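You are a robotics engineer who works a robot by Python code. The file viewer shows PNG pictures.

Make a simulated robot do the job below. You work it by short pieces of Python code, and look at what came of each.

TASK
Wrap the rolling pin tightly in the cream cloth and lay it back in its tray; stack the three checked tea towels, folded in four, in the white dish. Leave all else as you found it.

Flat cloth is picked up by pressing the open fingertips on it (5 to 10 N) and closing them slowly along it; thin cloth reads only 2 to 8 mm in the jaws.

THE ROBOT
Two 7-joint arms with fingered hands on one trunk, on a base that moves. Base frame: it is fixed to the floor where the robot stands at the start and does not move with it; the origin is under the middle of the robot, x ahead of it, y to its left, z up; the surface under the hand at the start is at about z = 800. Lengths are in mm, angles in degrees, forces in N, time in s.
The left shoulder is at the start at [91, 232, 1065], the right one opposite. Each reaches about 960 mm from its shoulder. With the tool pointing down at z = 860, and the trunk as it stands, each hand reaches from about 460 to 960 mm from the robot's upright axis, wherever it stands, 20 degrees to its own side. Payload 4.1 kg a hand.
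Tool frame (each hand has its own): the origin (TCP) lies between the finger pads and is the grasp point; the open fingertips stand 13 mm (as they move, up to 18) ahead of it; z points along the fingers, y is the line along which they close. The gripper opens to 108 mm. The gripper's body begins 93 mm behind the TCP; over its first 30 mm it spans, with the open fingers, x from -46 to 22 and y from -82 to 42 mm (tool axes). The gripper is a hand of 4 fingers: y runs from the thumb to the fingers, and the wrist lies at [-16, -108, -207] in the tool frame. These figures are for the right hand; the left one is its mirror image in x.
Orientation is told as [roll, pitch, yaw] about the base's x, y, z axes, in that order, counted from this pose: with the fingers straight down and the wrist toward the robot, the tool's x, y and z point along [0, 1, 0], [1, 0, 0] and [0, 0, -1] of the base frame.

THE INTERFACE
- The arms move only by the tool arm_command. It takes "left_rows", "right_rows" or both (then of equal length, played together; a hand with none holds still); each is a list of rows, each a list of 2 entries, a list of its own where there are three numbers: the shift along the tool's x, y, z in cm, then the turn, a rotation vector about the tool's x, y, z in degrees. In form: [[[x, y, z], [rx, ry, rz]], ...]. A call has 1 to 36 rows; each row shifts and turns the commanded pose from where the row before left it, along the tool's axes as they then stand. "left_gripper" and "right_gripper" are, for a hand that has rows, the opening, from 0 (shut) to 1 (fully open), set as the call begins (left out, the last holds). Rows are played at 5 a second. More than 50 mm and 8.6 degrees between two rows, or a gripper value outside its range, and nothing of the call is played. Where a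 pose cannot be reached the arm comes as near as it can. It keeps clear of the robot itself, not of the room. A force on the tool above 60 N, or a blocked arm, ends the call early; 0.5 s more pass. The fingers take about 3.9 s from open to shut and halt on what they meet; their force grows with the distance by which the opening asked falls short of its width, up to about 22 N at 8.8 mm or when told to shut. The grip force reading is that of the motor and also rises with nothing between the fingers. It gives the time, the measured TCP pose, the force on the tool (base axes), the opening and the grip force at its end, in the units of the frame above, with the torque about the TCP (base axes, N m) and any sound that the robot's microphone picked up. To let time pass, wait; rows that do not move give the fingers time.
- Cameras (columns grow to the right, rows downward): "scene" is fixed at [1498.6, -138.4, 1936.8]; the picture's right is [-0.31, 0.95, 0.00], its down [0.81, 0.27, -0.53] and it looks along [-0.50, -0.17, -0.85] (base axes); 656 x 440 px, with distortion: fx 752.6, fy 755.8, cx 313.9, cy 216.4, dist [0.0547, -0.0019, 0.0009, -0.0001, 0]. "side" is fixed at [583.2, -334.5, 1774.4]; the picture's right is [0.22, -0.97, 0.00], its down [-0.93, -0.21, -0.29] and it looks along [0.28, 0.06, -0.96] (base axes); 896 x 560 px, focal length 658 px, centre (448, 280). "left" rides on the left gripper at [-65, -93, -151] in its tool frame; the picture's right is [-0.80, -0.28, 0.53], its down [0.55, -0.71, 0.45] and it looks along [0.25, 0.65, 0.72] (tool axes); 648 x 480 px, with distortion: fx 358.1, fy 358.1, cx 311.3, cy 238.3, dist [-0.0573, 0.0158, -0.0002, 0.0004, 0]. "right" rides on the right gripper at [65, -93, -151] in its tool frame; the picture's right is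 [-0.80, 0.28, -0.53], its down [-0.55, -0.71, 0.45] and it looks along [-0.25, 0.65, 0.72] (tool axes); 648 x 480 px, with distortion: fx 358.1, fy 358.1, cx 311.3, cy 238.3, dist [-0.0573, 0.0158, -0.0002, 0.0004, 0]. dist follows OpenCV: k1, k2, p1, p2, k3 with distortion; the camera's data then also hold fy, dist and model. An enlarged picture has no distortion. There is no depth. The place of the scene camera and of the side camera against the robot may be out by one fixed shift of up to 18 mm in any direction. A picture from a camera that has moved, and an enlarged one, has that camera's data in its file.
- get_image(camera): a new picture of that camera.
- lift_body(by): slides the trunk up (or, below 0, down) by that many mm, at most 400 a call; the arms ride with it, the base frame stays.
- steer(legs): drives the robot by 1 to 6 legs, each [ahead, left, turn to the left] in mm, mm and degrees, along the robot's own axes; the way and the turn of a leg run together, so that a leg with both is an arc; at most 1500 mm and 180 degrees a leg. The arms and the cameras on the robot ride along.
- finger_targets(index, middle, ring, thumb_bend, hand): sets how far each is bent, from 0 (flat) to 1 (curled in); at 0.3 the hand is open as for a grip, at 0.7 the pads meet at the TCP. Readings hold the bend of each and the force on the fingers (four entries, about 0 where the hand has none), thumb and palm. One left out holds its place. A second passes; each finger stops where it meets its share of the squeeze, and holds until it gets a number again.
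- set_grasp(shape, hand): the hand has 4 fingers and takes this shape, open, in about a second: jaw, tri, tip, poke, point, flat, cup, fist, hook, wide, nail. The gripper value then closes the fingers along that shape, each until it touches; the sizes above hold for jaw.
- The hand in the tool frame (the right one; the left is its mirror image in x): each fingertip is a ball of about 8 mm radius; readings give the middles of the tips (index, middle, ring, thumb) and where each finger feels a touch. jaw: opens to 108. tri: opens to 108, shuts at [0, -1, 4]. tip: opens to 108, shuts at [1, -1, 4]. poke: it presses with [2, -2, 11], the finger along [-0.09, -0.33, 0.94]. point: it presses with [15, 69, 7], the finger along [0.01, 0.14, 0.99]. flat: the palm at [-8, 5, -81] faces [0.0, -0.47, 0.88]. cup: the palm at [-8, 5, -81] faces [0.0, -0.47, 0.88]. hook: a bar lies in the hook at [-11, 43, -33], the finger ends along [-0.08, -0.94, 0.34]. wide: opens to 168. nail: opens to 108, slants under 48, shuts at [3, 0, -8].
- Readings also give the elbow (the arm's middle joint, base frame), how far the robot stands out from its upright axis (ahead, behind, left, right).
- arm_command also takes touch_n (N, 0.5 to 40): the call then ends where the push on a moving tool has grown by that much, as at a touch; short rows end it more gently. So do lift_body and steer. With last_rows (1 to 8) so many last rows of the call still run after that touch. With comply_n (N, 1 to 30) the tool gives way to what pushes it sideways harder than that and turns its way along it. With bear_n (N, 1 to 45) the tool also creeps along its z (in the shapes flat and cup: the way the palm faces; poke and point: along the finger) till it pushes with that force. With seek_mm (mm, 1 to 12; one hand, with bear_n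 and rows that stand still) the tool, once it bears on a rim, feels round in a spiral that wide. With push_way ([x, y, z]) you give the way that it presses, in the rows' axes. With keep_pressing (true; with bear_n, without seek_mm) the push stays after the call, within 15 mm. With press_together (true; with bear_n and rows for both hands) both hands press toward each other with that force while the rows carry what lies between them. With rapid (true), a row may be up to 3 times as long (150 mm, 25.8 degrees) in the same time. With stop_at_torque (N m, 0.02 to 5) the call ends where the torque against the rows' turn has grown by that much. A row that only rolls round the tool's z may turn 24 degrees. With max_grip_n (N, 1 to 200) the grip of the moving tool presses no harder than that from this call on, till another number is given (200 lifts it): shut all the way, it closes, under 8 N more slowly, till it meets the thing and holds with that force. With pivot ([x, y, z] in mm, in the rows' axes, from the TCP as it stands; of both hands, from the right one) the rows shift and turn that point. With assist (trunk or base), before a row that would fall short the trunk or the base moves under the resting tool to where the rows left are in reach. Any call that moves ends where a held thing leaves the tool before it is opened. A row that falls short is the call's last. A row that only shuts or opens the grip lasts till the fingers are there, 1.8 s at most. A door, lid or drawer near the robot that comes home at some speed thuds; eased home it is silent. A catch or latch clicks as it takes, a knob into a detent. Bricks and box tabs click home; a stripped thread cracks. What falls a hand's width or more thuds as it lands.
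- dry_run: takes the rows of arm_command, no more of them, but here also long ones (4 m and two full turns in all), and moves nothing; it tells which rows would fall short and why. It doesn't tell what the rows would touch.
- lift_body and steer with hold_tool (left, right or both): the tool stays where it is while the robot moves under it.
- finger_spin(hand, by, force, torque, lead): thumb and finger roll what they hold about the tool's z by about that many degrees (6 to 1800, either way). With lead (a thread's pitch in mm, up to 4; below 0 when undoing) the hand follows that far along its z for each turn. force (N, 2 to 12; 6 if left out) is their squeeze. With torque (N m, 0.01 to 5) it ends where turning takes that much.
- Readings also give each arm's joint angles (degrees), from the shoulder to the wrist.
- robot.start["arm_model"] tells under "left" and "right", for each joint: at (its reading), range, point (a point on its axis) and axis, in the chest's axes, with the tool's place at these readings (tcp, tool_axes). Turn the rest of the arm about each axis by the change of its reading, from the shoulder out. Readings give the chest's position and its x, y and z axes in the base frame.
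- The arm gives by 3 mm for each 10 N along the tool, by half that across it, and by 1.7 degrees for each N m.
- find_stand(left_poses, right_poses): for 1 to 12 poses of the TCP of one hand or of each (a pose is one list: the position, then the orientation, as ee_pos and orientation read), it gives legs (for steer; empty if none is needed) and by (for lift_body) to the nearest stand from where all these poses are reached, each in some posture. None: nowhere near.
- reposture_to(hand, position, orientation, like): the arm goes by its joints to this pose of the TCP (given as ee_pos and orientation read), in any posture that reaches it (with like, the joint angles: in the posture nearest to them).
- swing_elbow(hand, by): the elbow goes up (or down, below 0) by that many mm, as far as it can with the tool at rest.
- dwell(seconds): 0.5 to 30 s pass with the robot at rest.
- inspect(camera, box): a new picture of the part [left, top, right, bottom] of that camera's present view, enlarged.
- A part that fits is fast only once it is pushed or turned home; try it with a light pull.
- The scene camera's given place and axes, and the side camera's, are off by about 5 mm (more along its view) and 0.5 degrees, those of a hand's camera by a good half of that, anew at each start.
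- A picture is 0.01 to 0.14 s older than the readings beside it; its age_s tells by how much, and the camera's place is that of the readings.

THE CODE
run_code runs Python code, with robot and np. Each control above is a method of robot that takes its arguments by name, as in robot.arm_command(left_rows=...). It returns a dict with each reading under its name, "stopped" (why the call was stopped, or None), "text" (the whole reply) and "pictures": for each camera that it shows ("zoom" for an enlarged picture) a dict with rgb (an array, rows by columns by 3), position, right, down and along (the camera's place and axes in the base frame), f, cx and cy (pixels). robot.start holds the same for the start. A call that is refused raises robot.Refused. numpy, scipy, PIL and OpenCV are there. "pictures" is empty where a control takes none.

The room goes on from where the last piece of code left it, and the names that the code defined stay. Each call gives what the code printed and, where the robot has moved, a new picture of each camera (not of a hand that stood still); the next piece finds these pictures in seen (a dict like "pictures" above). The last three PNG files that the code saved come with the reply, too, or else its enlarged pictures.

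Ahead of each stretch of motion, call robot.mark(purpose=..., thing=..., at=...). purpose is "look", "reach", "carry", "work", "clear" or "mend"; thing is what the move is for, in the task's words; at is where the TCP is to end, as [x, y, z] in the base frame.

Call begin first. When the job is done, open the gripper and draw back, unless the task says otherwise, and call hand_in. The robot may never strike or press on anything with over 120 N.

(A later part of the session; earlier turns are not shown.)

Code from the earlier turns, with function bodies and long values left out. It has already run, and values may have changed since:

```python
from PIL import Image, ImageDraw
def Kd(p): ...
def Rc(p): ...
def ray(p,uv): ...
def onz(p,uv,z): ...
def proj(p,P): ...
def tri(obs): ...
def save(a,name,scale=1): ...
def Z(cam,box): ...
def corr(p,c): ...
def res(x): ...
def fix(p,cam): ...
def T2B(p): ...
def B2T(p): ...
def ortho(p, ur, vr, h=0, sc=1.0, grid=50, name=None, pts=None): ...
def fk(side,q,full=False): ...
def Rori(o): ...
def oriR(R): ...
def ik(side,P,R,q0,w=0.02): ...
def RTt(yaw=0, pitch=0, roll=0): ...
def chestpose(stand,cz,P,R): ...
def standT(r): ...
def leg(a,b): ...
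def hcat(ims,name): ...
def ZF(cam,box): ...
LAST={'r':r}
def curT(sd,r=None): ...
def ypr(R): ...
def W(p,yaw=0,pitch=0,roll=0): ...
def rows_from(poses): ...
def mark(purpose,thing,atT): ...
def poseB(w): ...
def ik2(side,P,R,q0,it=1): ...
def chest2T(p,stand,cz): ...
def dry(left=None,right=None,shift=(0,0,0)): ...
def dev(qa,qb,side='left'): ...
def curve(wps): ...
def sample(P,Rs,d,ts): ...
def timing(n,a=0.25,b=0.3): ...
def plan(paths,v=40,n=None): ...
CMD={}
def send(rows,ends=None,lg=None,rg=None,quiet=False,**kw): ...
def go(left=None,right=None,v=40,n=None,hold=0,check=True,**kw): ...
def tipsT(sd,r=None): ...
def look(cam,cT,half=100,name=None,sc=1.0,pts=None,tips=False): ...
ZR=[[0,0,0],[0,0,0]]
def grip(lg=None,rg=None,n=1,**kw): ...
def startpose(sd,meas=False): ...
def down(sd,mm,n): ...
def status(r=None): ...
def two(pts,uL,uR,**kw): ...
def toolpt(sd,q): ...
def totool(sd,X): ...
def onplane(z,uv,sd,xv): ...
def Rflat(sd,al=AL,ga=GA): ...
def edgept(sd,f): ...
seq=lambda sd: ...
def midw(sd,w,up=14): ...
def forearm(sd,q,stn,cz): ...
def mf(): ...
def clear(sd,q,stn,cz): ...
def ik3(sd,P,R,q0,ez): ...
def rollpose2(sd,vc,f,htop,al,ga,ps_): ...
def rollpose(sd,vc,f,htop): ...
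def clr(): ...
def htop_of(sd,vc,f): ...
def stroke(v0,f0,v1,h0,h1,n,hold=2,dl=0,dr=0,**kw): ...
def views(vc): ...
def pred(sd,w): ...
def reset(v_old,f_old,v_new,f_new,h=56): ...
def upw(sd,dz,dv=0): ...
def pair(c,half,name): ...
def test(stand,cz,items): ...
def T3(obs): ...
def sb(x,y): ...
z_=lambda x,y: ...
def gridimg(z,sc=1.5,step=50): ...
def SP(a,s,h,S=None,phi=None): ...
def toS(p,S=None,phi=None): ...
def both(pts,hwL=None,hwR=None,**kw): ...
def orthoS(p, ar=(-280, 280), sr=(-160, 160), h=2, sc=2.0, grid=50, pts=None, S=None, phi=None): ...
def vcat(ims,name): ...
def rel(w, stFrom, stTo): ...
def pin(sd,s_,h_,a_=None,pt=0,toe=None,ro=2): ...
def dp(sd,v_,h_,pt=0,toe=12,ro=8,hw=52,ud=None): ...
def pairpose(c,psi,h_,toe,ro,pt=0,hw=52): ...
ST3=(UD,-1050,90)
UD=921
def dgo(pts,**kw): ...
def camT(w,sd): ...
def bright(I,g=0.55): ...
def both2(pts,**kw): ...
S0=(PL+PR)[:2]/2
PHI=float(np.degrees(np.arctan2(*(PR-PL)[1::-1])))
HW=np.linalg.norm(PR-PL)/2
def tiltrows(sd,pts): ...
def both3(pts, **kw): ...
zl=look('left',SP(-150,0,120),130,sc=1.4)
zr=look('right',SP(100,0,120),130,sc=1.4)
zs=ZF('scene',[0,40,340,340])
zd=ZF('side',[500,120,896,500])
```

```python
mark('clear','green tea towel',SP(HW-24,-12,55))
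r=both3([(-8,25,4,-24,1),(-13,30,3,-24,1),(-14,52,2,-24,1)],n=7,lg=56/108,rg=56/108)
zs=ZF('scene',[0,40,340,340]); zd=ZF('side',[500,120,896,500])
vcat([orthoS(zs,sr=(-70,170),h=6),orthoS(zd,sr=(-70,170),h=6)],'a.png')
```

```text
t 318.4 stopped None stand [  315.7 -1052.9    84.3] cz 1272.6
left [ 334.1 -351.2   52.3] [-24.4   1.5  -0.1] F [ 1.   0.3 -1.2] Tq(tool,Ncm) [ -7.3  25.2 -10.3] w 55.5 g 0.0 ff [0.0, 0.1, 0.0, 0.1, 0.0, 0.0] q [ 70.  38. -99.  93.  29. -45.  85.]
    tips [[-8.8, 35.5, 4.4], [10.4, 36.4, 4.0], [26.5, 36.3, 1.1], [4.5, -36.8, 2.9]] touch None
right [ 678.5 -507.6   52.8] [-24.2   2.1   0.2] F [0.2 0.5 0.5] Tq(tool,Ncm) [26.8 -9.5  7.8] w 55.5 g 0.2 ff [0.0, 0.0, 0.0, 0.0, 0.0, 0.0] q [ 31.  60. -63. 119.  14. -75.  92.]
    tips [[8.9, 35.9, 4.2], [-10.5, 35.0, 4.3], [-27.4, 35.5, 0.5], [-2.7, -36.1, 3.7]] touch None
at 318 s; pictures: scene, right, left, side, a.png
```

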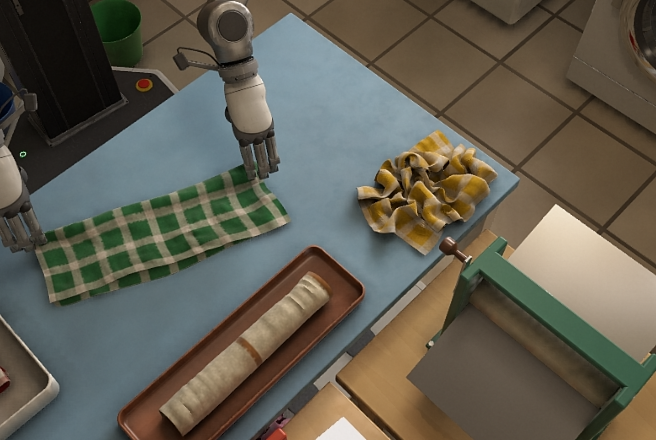

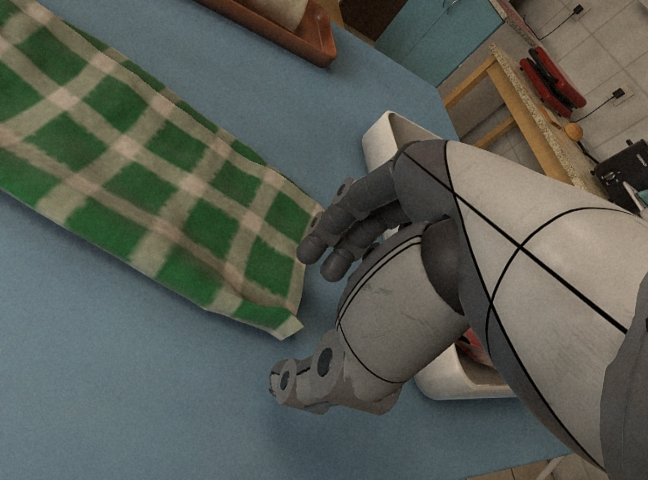

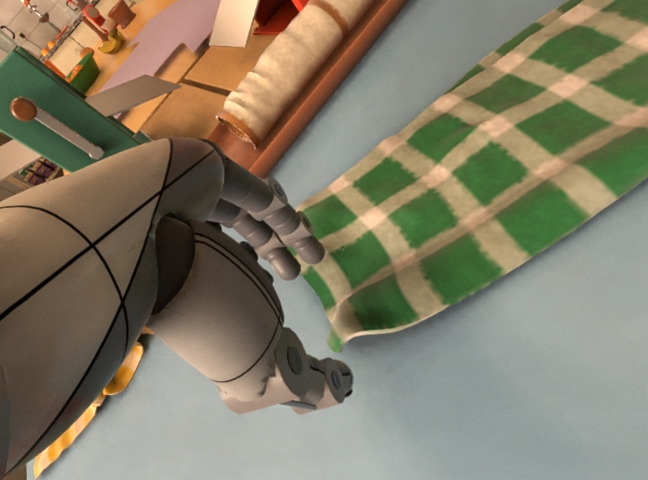

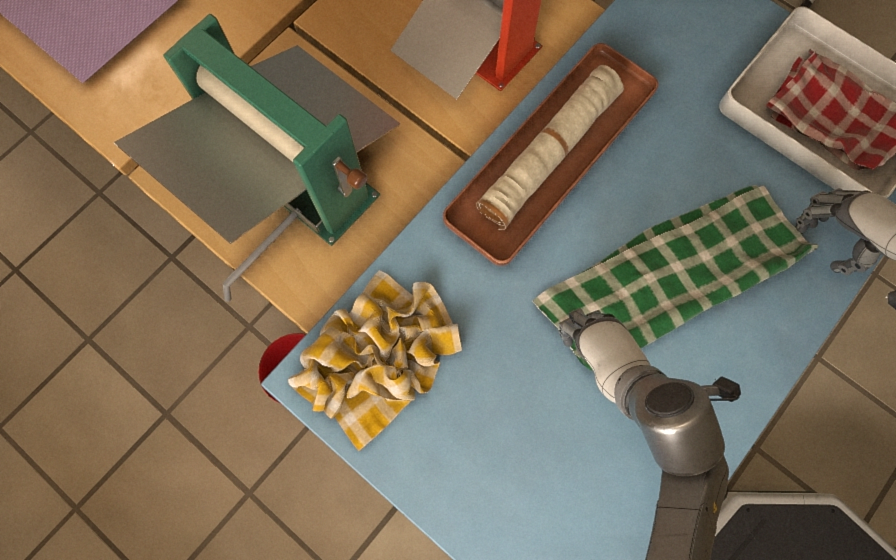

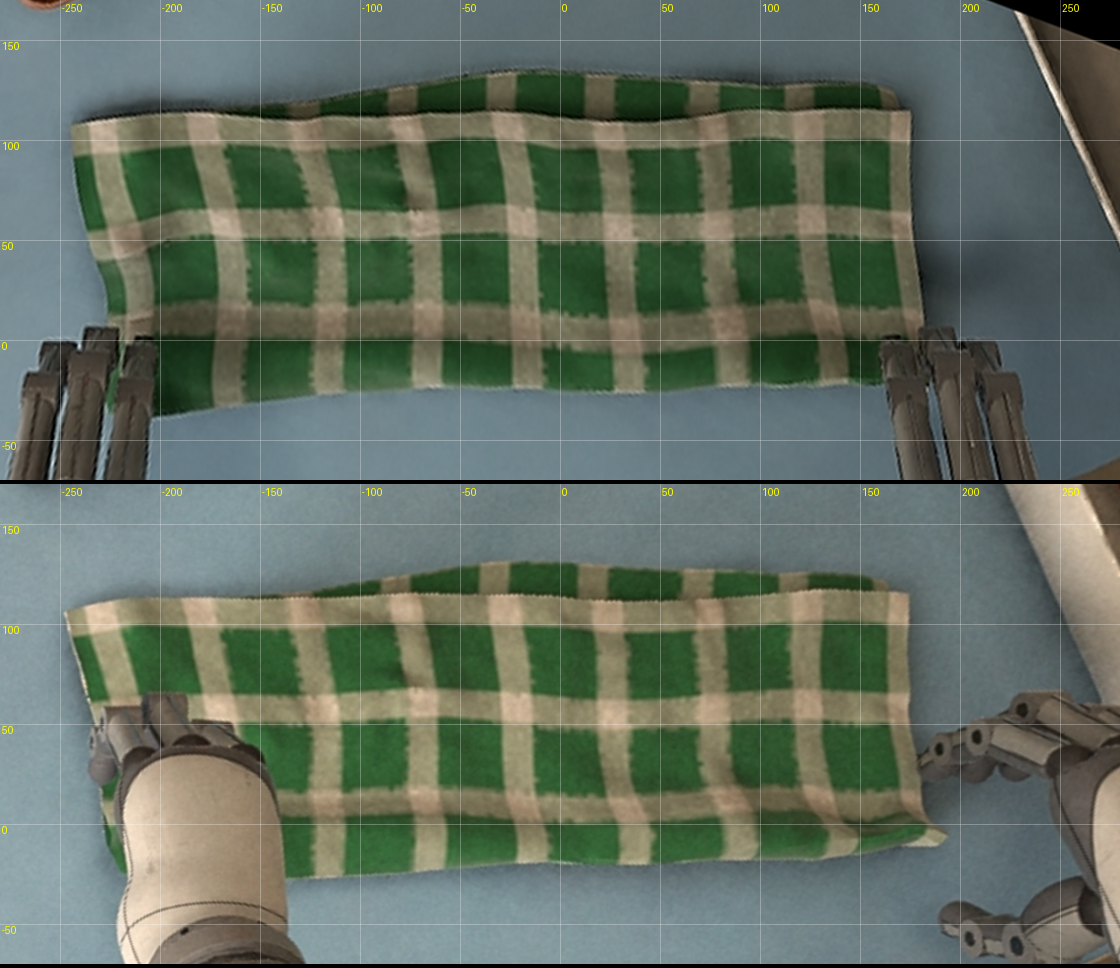

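```python
ST2=(770,-1035,113); cur=standT(LAST['r'])
AC=-31; SL,SR=-1,91; TOE=20
test(ST2,1273,[('left',SP(AC,SL,13).round(),(90+PHI-TOE,0)),('right',SP(AC,SR,13).round(),(90+PHI+TOE,0))])
wl=pin('left',SL-10,90,ro=3); wr=pin('right',SR+10,90,ro=3)
a,b=rel(wl,ST2,cur),rel(wr,ST2,cur); print(a[0],ypr(a[1]),b[0],ypr(b[1]))
mark('reach','green tea towel',SP(AC,SR,13))
pl,pr=curT('left')[0],curT('right')[0]
r=go(left=[W(pl*0.85+a[0]*0.15+[0,0,22],PHI+6,1),a],right=[W(pr*0.85+b[0]*0.15+[0,0,22],PHI+12,1),b],v=30,quiet=True)
r=robot.steer(legs=[leg(standT(LAST['r']),ST2)]); LAST['r']=r; CMD.clear(); status()
r=go(left=[pin('left',SL,46,ro=3),pin('left',SL,18,ro=3,pt=0.8)],right=[pin('right',SR,46,ro=3),pin('right',SR,18,ro=3,pt=0.2)],n=6)
r=send({'left':[ZR]*5,'right':[ZR]*5},bear_n=9)
zl=look('right',SP(AC,45,10),100,sc=1.4,tips=True); zr=look('left',SP(AC,50,10),100,sc=1.4,tips=True)
hcat([zr['I'],zl['I']],'a.png')
for sd in('left','right'): print([toS(q).round(1) for q in tipsT(sd)])
```

```text
stand (770, -1035, 113) cz 1273
   left [ 505. -415.   13.] (45.57552502639717, 0) [ 57.  18. -81.  81.  23. -84. 106.] err 0 margin 31 elbow [ 356. -760.  278.]
   right [ 543. -331.   13.] (85.57552502639717, 0) [ 55.  28. -61.  68.  76. -46. -23.] err 0 margin 51 elbow [ 921. -523.  299.]
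[ 373.2 -387.8   90. ] [16.9 -0.  -3. ] [ 462.8 -320.6   90. ] [56.9 -0.   3. ]
t 325.1 stopped None stand [  772.7 -1036.5   113. ] cz 1272.8
left [ 501.3 -425.6   89.1] [45.7 -0.  -2.9] F [ 1.5 -0.5 -0.6] Tq(tool,Ncm) [-40.7   0.9  -2.9] w 55.5 g 0.0 ff [0.1, 0.0, 0.0, 0.0, 0.0, 0.1] q [ 71.  28. -91.  97.  36. -84. 119.]
    tips [[-8.8, 35.5, 4.4], [10.4, 36.4, 4.0], [26.5, 36.3, 1.1], [4.5, -36.8, 2.9]] touch None
right [ 546.7 -323.4   87.9] [85.6 -0.4  3.5] F [-0.   0.3  0.3] Tq(tool,Ncm) [  9.6   5.  -10.5] w 55.5 g 0.0 ff [0.0, 0.0, 0.0, 0.0, 0.1, 0.0] q [ 68.  35. -74.  72.  93. -44. -19.]
    tips [[8.9, 35.9, 4.2], [-10.5, 35.0, 4.3], [-27.4, 35.5, 0.5], [-2.7, -36.1, 3.7]] touch None
t 326.6 stopped None stand [  772.8 -1036.5   113. ] cz 1272.3
left [ 506.5 -414.5   18.2] [45.7  0.7 -2.9] F [1.3 0.2 1.8] Tq(tool,Ncm) [ -8.1  39.7 -40.2] w 55.5 g 0.1 ff [0.0, 0.1, 0.1, 0.0, 0.0, 0.0] q [ 67.  23. -94.  87.  31. -78. 120.]
    tips [[-8.8, 35.5, 4.4], [10.4, 36.4, 4.0], [26.5, 36.3, 1.1], [4.5, -36.8, 2.9]] touch None
right [ 544.7 -331.2   18. ] [85.6  0.5  3.2] F [1.2 0.7 0.3] Tq(tool,Ncm) [-20.1  27.  -19.9] w 55.5 g 0.1 ff [0.0, 0.0, 0.0, 0.1, 0.0, 0.0] q [ 63.  30. -74.  66.  92. -40. -24.]
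    tips [[8.9, 35.9, 4.2], [-10.5, 35.0, 4.3], [-27.4, 35.5, 0.5], [-2.7, -36.1, 3.7]] touch None
t 327.8 stopped None stand [  772.8 -1036.5   113. ] cz 1272.5
left [ 506.5 -414.3   12.9] [45.7  0.8 -3. ] F [ 0.5 -0.1  6. ] Tq(tool,Ncm) [ -0.5  36.  -39.5] w 55.8 g 0.0 ff [0.0, 0.1, 0.0, 0.0, 0.1, 0.0] q [ 66.  22. -95.  85.  30. -77. 119.]
    tips [[-8.8, 35.5, 4.4], [9.7, 34.8, 4.6], [26.5, 36.3, 1.1], [4.5, -36.8, 2.9]] touch None
right [ 543.4 -331.    12.9] [85.6  0.5  2.9] F [1.3 2.3 8.1] Tq(tool,Ncm) [-11.8  36.3 -29.3] w 56.2 g 0.0 ff [0.0, 0.0, 0.0, 0.1, 0.0, 0.0] q [ 63.  30. -74.  64.  92. -40. -25.]
    tips [[8.9, 35.9, 4.2], [-10.5, 35.0, 4.3], [-27.4, 35.5, 0.5], [-4.2, -37.7, 2.2]] touch None
[array([-60.5,  20.6,   9.5]), array([-66.1,   3. ,   8.3]), array([-73.2, -12.5,  10.9]), array([  3. , -16.6,   9.3])]
[array([-61.6,  70.2,   9.5]), array([-67.4,  88.7,   8.4]), array([-73.6, 104.6,  11.3]), array([  3.1, 107.8,  10.2])]
at 328 s; pictures: scene, right, left, side, a.png
```

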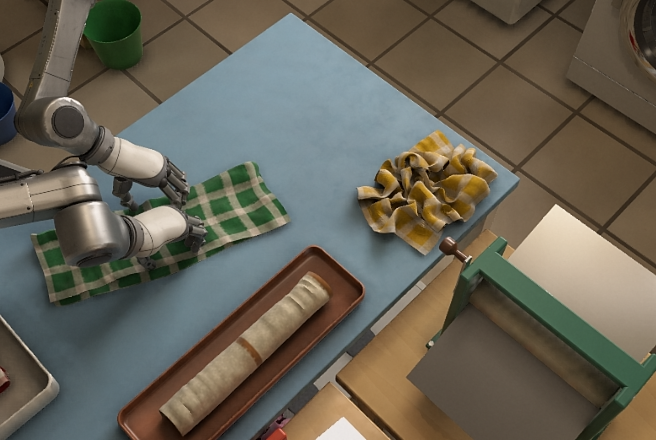

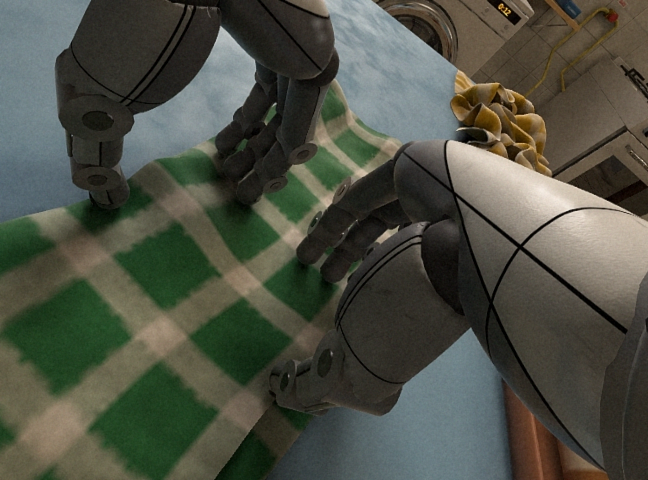

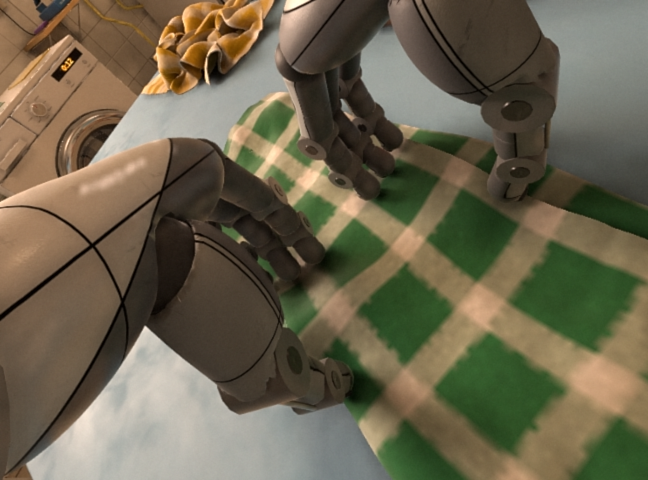

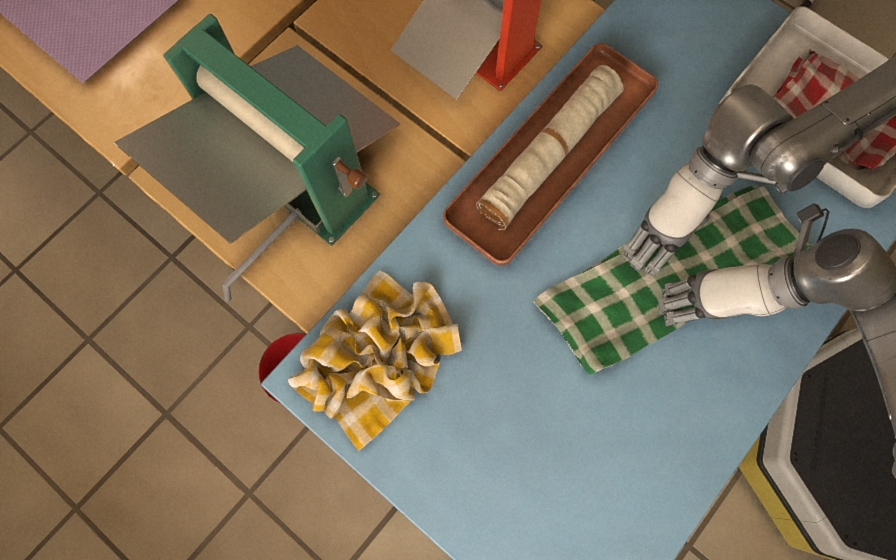

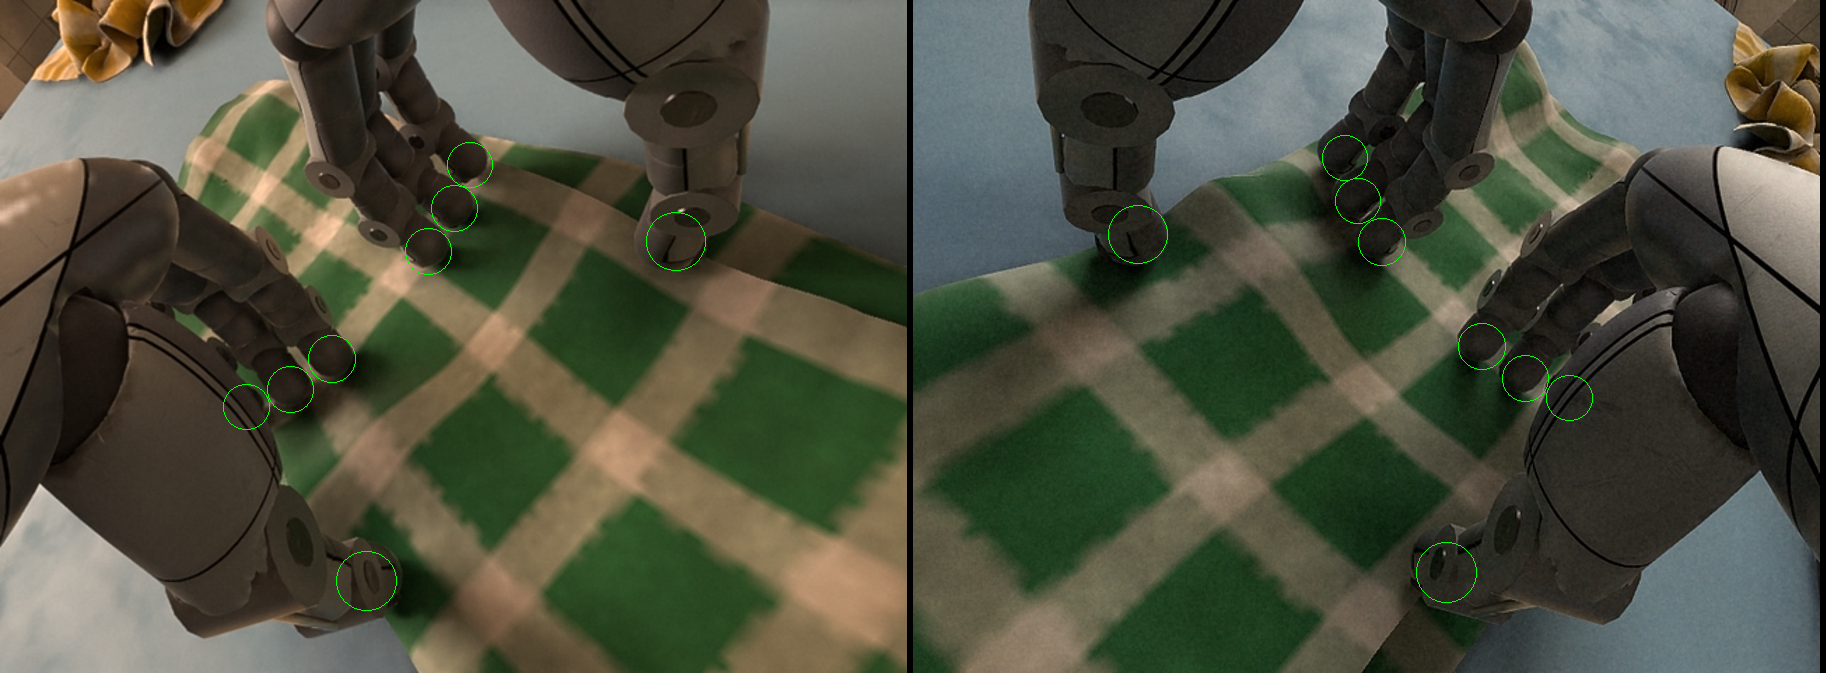

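```python
print(status())
print(S0,PHI,AC,SL,SR,TOE,UD,ST3)
```

```text
t 327.8 stopped None stand [  772.8 -1036.5   113. ] cz 1272.5
left [ 506.5 -414.3   12.9] [45.7  0.8 -3. ] F [ 0.5 -0.1  6. ] Tq(tool,Ncm) [ -0.5  36.  -39.5] w 55.8 g 0.0 ff [0.0, 0.1, 0.0, 0.0, 0.1, 0.0] q [ 66.  22. -95.  85.  30. -77. 119.]
    tips [[-8.8, 35.5, 4.4], [9.7, 34.8, 4.6], [26.5, 36.3, 1.1], [4.5, -36.8, 2.9]] touch None
right [ 543.4 -331.    12.9] [85.6  0.5  2.9] F [1.3 2.3 8.1] Tq(tool,Ncm) [-11.8  36.3 -29.3] w 56.2 g 0.0 ff [0.0, 0.0, 0.0, 0.1, 0.0, 0.0] q [ 63.  30. -74.  64.  92. -40. -25.]
    tips [[8.9, 35.9, 4.2], [-10.5, 35.0, 4.3], [-27.4, 35.5, 0.5], [-4.2, -37.7, 2.2]] touch None
None
[ 533.9 -426.8] -24.42447497360282 -31 -1 91 20 921 (917, -1050, 90)
at 328 s; pictures: none, as the robot has not moved
```

```python
zs=[look('side',(525,-375,10),170,tips=True),look('scene',(525,-375,10),200,tips=True)]
a=robot.get_image(camera='left')['pictures']['left']['rgb']; b=robot.get_image(camera='right')['pictures']['right']['rgb']
hcat([z['I'] for z in zs],'a.png'); hcat([Image.fromarray(a),Image.fromarray(b)],'b.png')
```

```text
at 328 s; pictures: a.png, b.png
```

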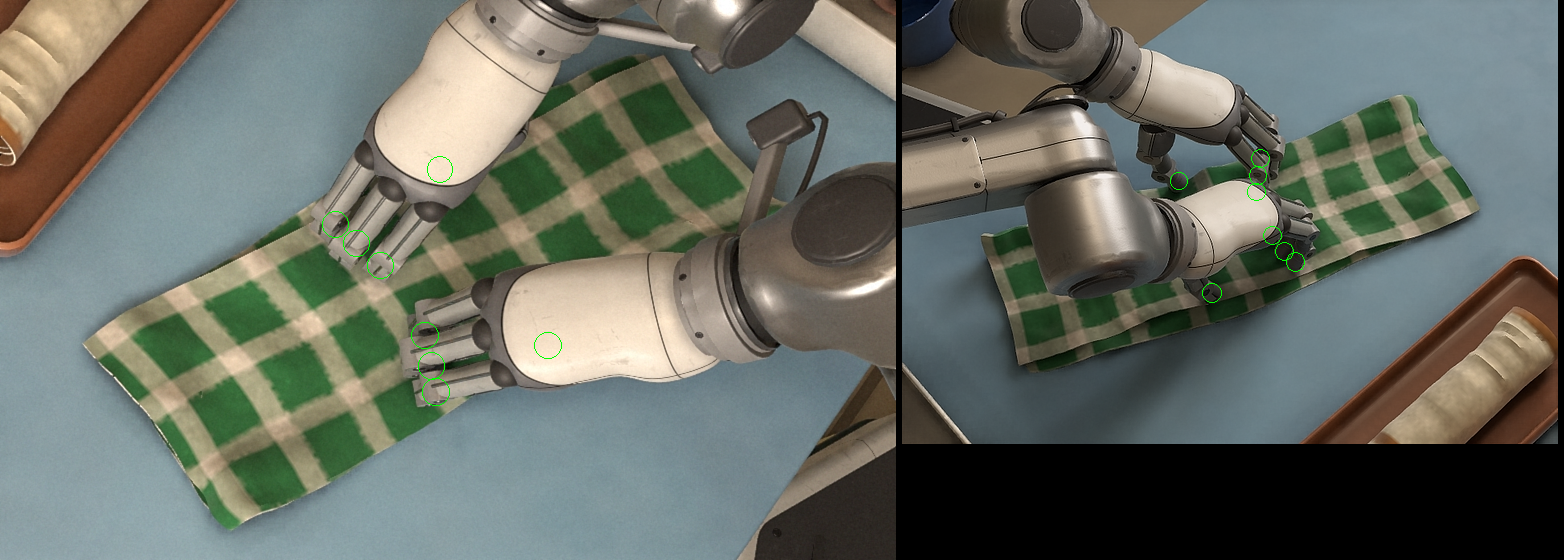

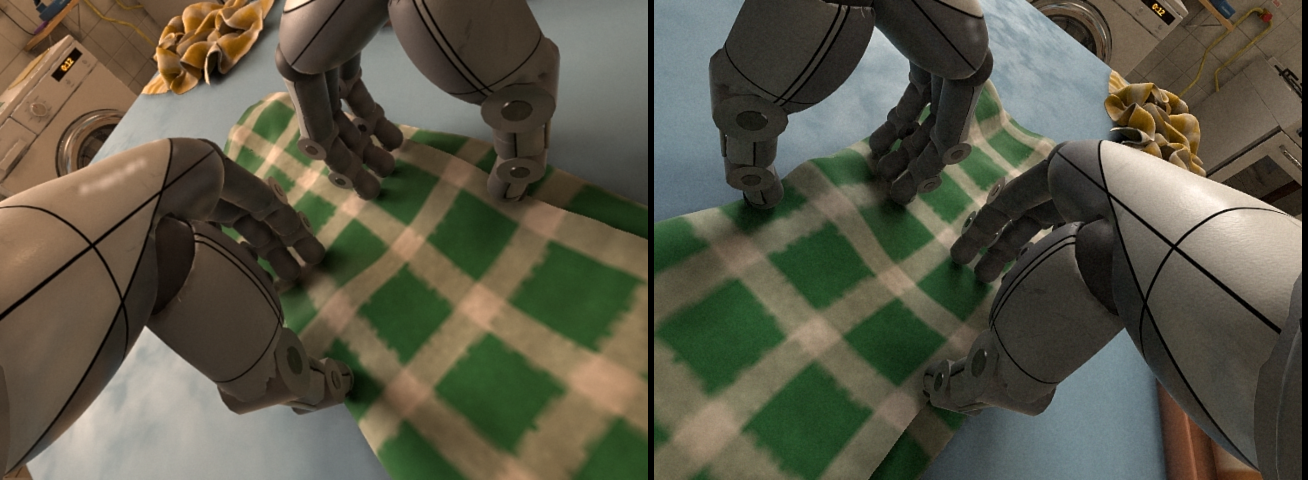

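```python
mark('reach','green tea towel',(525,-373,13))
r=send({'left':tiltrows('left',[0.9,1.1,1.3,1.5,1.7,1.9,2.1,2.2]),'right':tiltrows('right',[0.6,0.8,1.1,1.3,1.6,1.8,2.0,2.1])},lg=0.15,rg=0.15,bear_n=9.5)
zs=[look('side',(525,-375,10),200),look('scene',(525,-375,10),220)]
a=robot.get_image(camera='left')['pictures']['left']['rgb']; b=robot.get_image(camera='right')['pictures']['right']['rgb']
hcat([z['I'] for z in zs],'a.png'); hcat([Image.fromarray(a),Image.fromarray(b)],'b.png')
```

```text
t 329.9 stopped None stand [  772.8 -1036.5   113. ] cz 1272.4
left [ 506.3 -412.9   12.2] [45.5  2.5 -3.1] F [0.3 2.1 9.4] Tq(tool,Ncm) [-12.   16.7 -27.7] w 14.0 g 1.5 ff [0.0, 0.0, 0.1, 0.0, 0.0, 0.0] q [ 66.  22. -95.  85.  28. -77. 120.]
    tips [[-7.9, 10.9, 4.3], [9.0, 12.6, 4.5], [26.7, 9.5, 0.0], [-0.9, -10.8, 1.0]] touch None
right [ 541.6 -332.    12.1] [85.6  2.4  2.9] F [-1.8 -1.5  9.5] Tq(tool,Ncm) [-13.   20.9  -2.8] w 11.5 g 2.5 ff [0.0, 0.1, 0.1, 0.1, 0.1, 0.0] q [ 62.  30. -73.  65.  92. -38. -26.]
    tips [[7.5, 8.7, 3.3], [-10.4, 11.1, 2.7], [-27.0, 7.0, 1.7], [1.7, -9.8, 1.2]] touch None
at 330 s; pictures: scene, right, left, side, a.png, b.png
```

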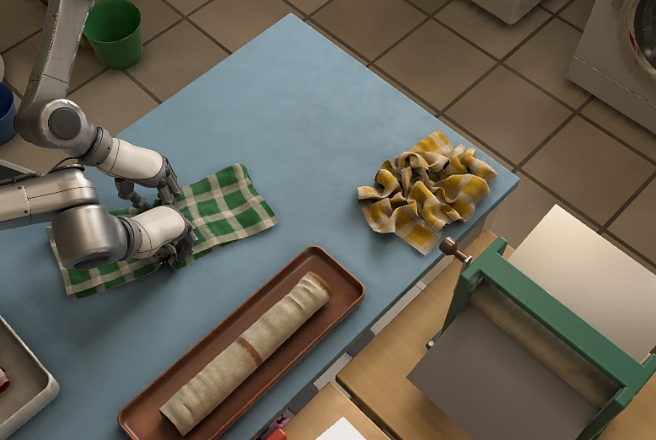

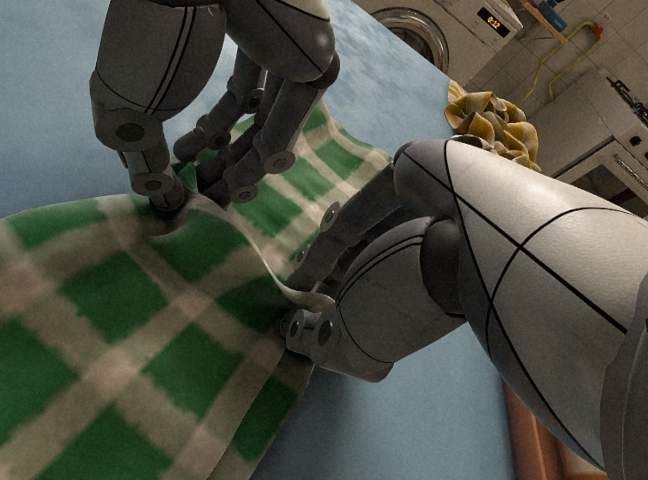

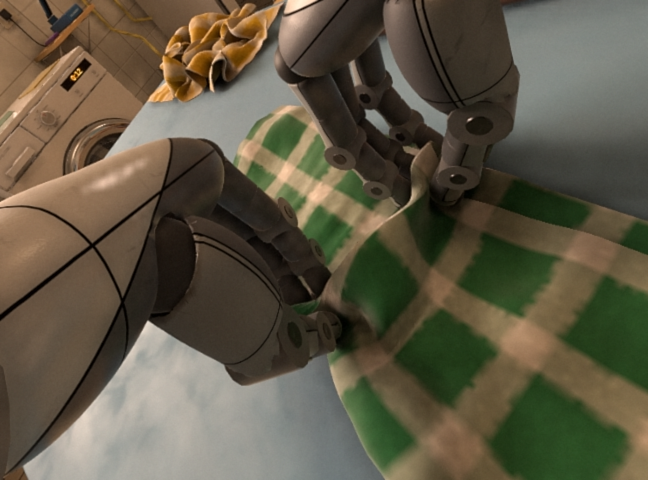

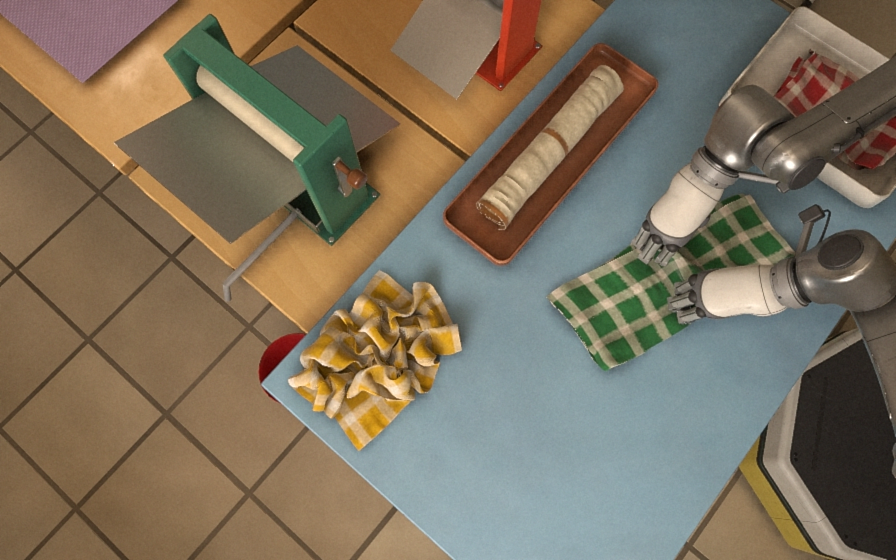

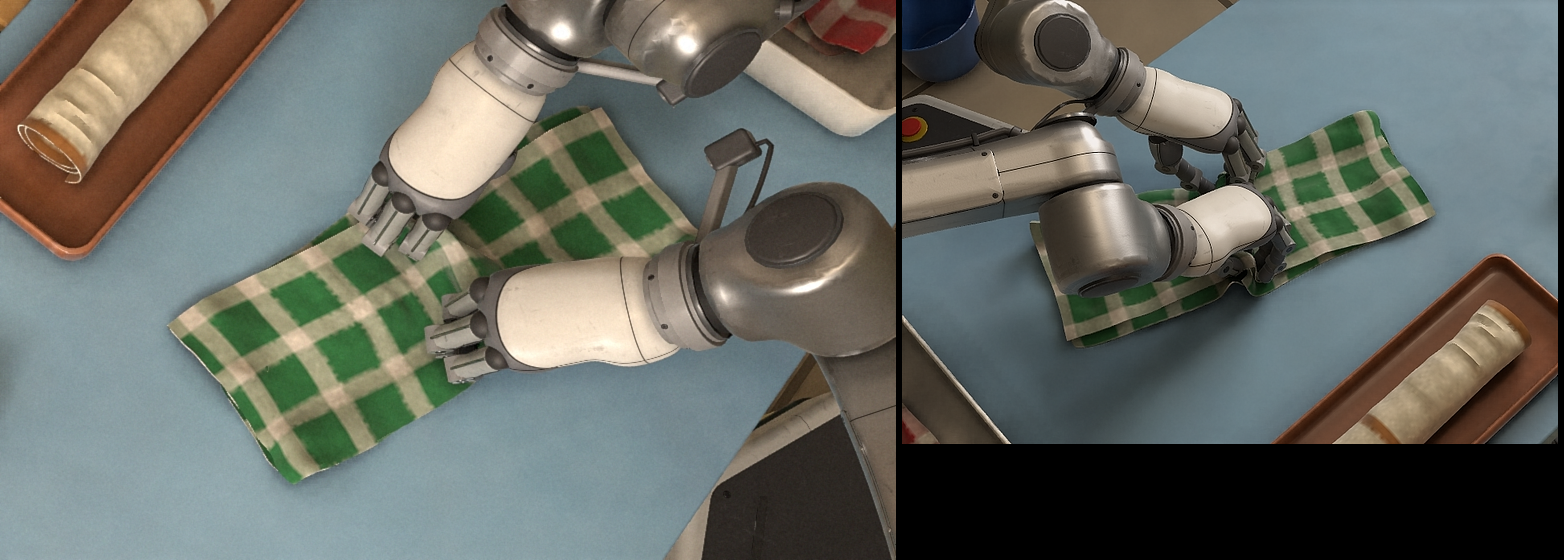

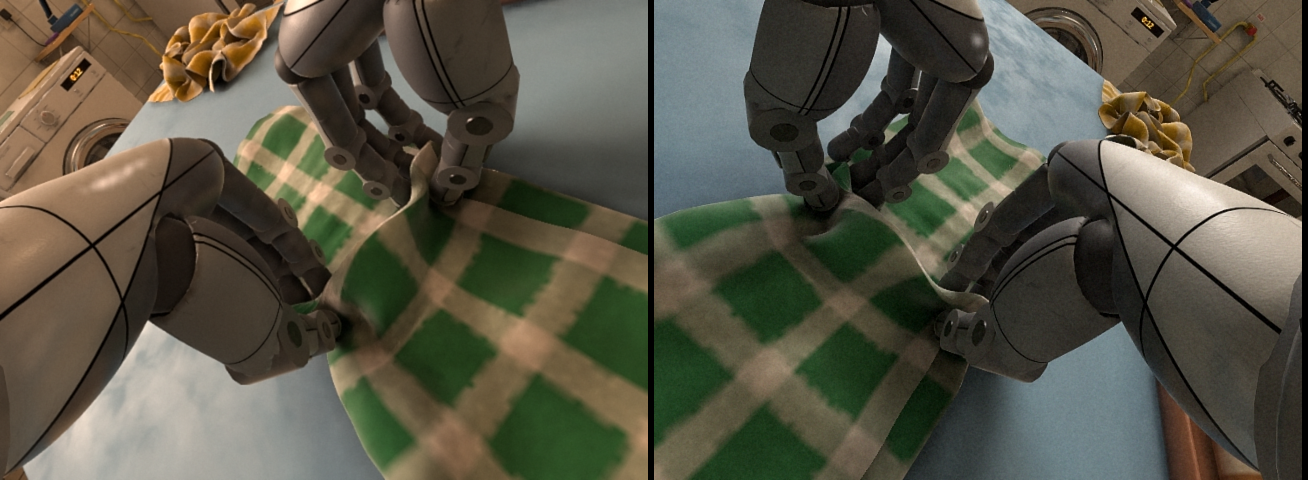

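```python
pl=curT('left')[0]; pr=curT('right')[0]
zs=[look('right',pl,55),look('left',pl,50)]
hcat([bright(z['I'],0.65) for z in zs],'a.png')
zs=[look('scene',pl,70),look('scene',pr,70)]
hcat([bright(z['I'],0.7) for z in zs],'b.png')
```

```text
at 330 s; pictures: a.png, b.png
```

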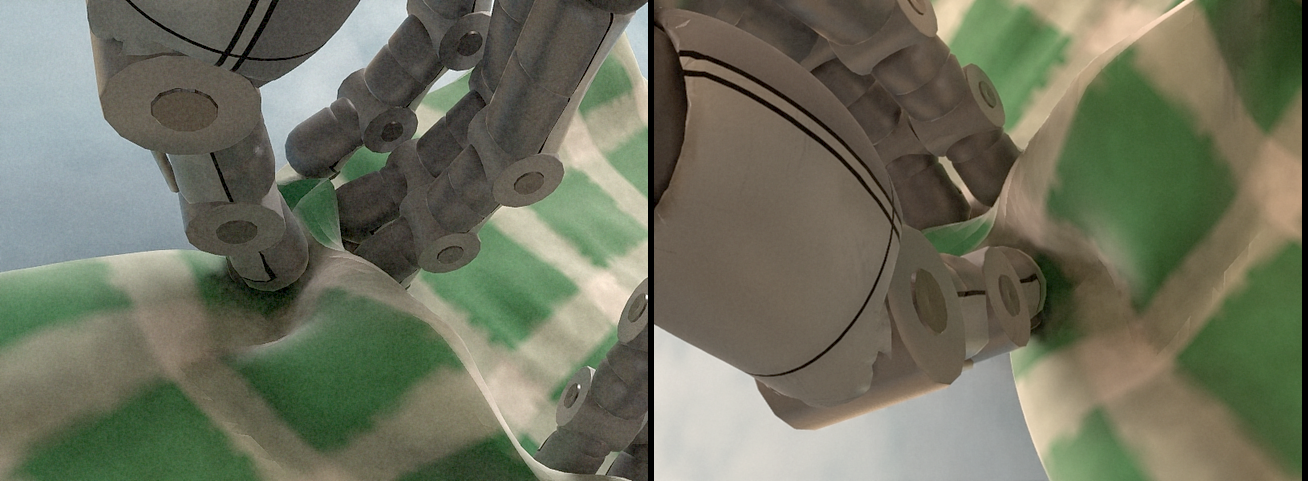

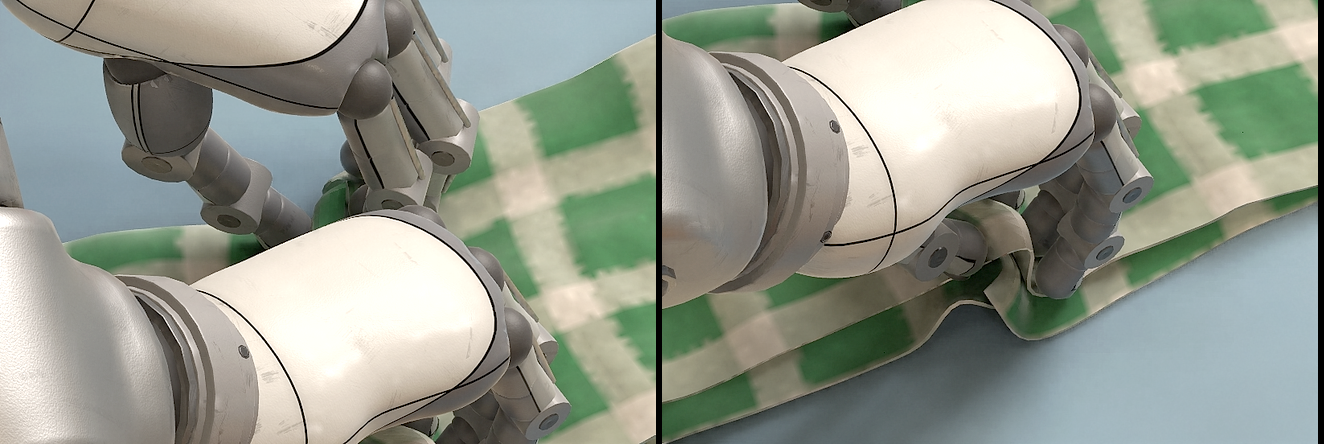

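```python
r=send({'left':[ZR]*4,'right':[ZR]*4},lg=0,rg=0,bear_n=9)
for sd in('left','right'): print(sd,toS(curT(sd)[0]))
# camera gaps for candidates
for toe,ro,sl,sr in[(20,3,0,91),(17,6,-1,92),(15,8,-2,92),(15,6,-2,92),(14,9,-2,92),(12,9,-2,92),(12,8,-5,95)]:
    a=pin('left',sl,200,toe=toe,ro=ro); b=pin('right',sr,200,toe=toe,ro=ro)
    ca,cb=camT(a,'left'),camT(b,'right'); print(toe,ro,sl,sr,round(toS(cb)[1]-toS(ca)[1]))
```

```text
t 331.8 stopped None stand [  772.8 -1036.5   113. ] cz 1272.4
left [ 506.8 -412.8   11.6] [45.5  2.5 -3.2] F [3.1 4.1 9.2] Tq(tool,Ncm) [-13.7  25.3 -22.2] w 9.2 g 22.3 ff [0.1, 0.0, 0.1, 0.0, 0.0, 0.1] q [ 66.  22. -95.  85.  28. -77. 120.]
    tips [[-9.0, 8.8, 2.0], [9.4, 11.7, 2.9], [27.4, 5.6, -0.2], [-2.1, -5.5, 0.3]] touch None
right [ 542.2 -332.5   13.3] [85.6  2.4  2.9] F [-2.8 -2.5  9.2] Tq(tool,Ncm) [ -8.9  29.  -20.3] w 1.0 g 21.8 ff [0.1, 0.0, 0.0, 0.1, 0.1, 0.1] q [ 62.  30. -73.  65.  92. -38. -26.]
    tips [[6.2, 7.2, 4.6], [-8.9, 7.0, 4.2], [-26.4, 2.5, 1.2], [1.2, -8.9, 2.5]] touch None
left [-30.4   1.5  11.6]
right [-31.4  89.2  13.3]
20 3 0 91 47
17 6 -1 92 54
15 8 -2 92 58
15 6 -2 92 48
14 9 -2 92 60
12 9 -2 92 53
12 8 -5 95 54
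at 332 s; pictures: scene, right, left, side
```

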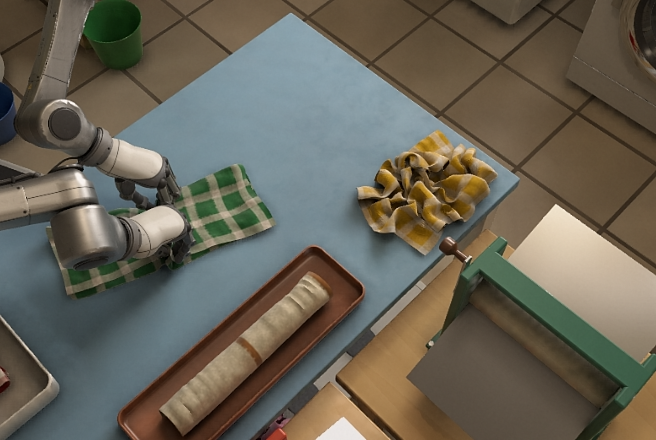

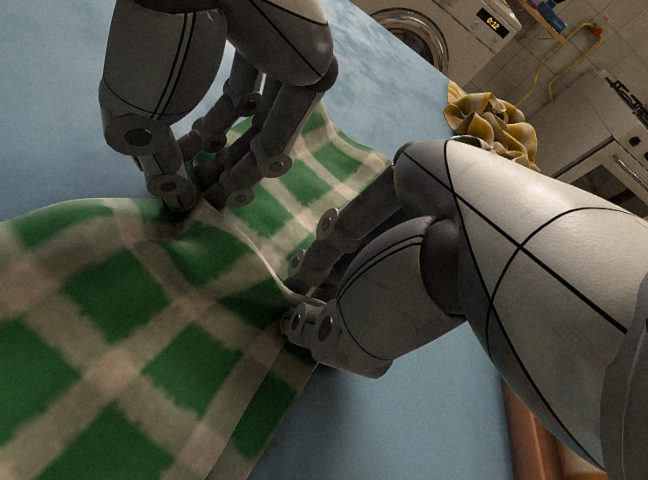

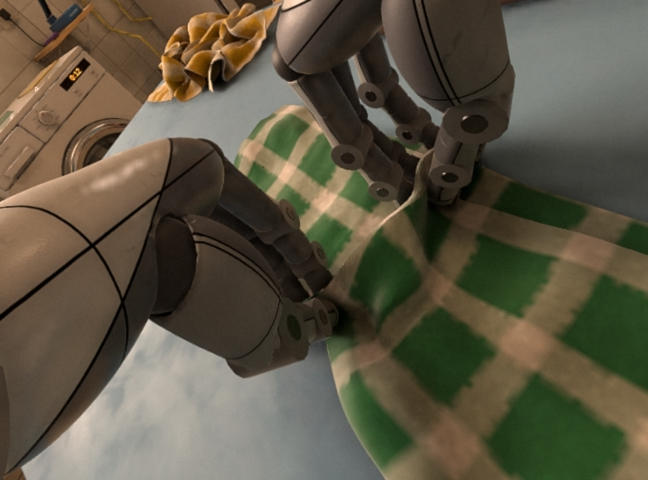

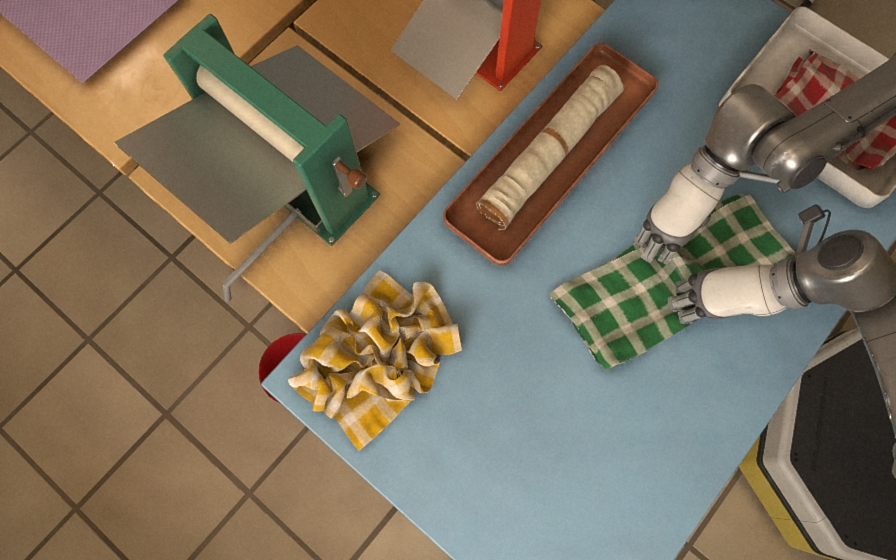

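```python
mark('work','green tea towel',(525,-373,255))
r=go(left=[pin('left',1,45,pt=2,toe=19,ro=4),pin('left',0,100,pt=1,toe=17,ro=5.5)],right=[pin('right',90,45,pt=2,toe=19,ro=4),pin('right',90,100,pt=1,toe=17,ro=5.5)],v=22)
zs=[look('side',(525,-375,50),220),look('scene',(525,-375,50),220)]
hcat([z['I'] for z in zs],'a.png')
```

```text
t 333.6 stopped None stand [  772.8 -1036.5   113. ] cz 1272.9
left [ 505.6 -413.4   95. ] [48.5  1.  -5.2] F [ 3.1  3.2 -0.6] Tq(tool,Ncm) [-25.2  15.2  -8.5] w 1.5 g 21.9 ff [0.1, 0.1, 0.1, 0.0, 0.1, 0.1] q [ 70.  27. -89.  96.  34. -85. 120.]
    tips [[-12.4, 7.5, 3.8], [8.7, 9.6, 4.6], [27.3, 2.6, -0.5], [-1.6, -6.7, 2.2]] touch None
right [ 543.5 -331.9   94.5] [82.7  0.5  5.7] F [-1.5 -3.  -0.3] Tq(tool,Ncm) [-7.2 30.4 12.6] w 0.0 g 22.0 ff [0.1, 0.1, 0.1, 0.1, 0.0, 0.0] q [ 67.  36. -73.  75.  91. -43. -13.]
    tips [[9.6, 7.1, 6.8], [-8.5, 6.2, 5.0], [-27.2, -0.2, -0.1], [0.4, -7.6, 2.0]] touch None
at 334 s; pictures: scene, right, left, side, a.png
```

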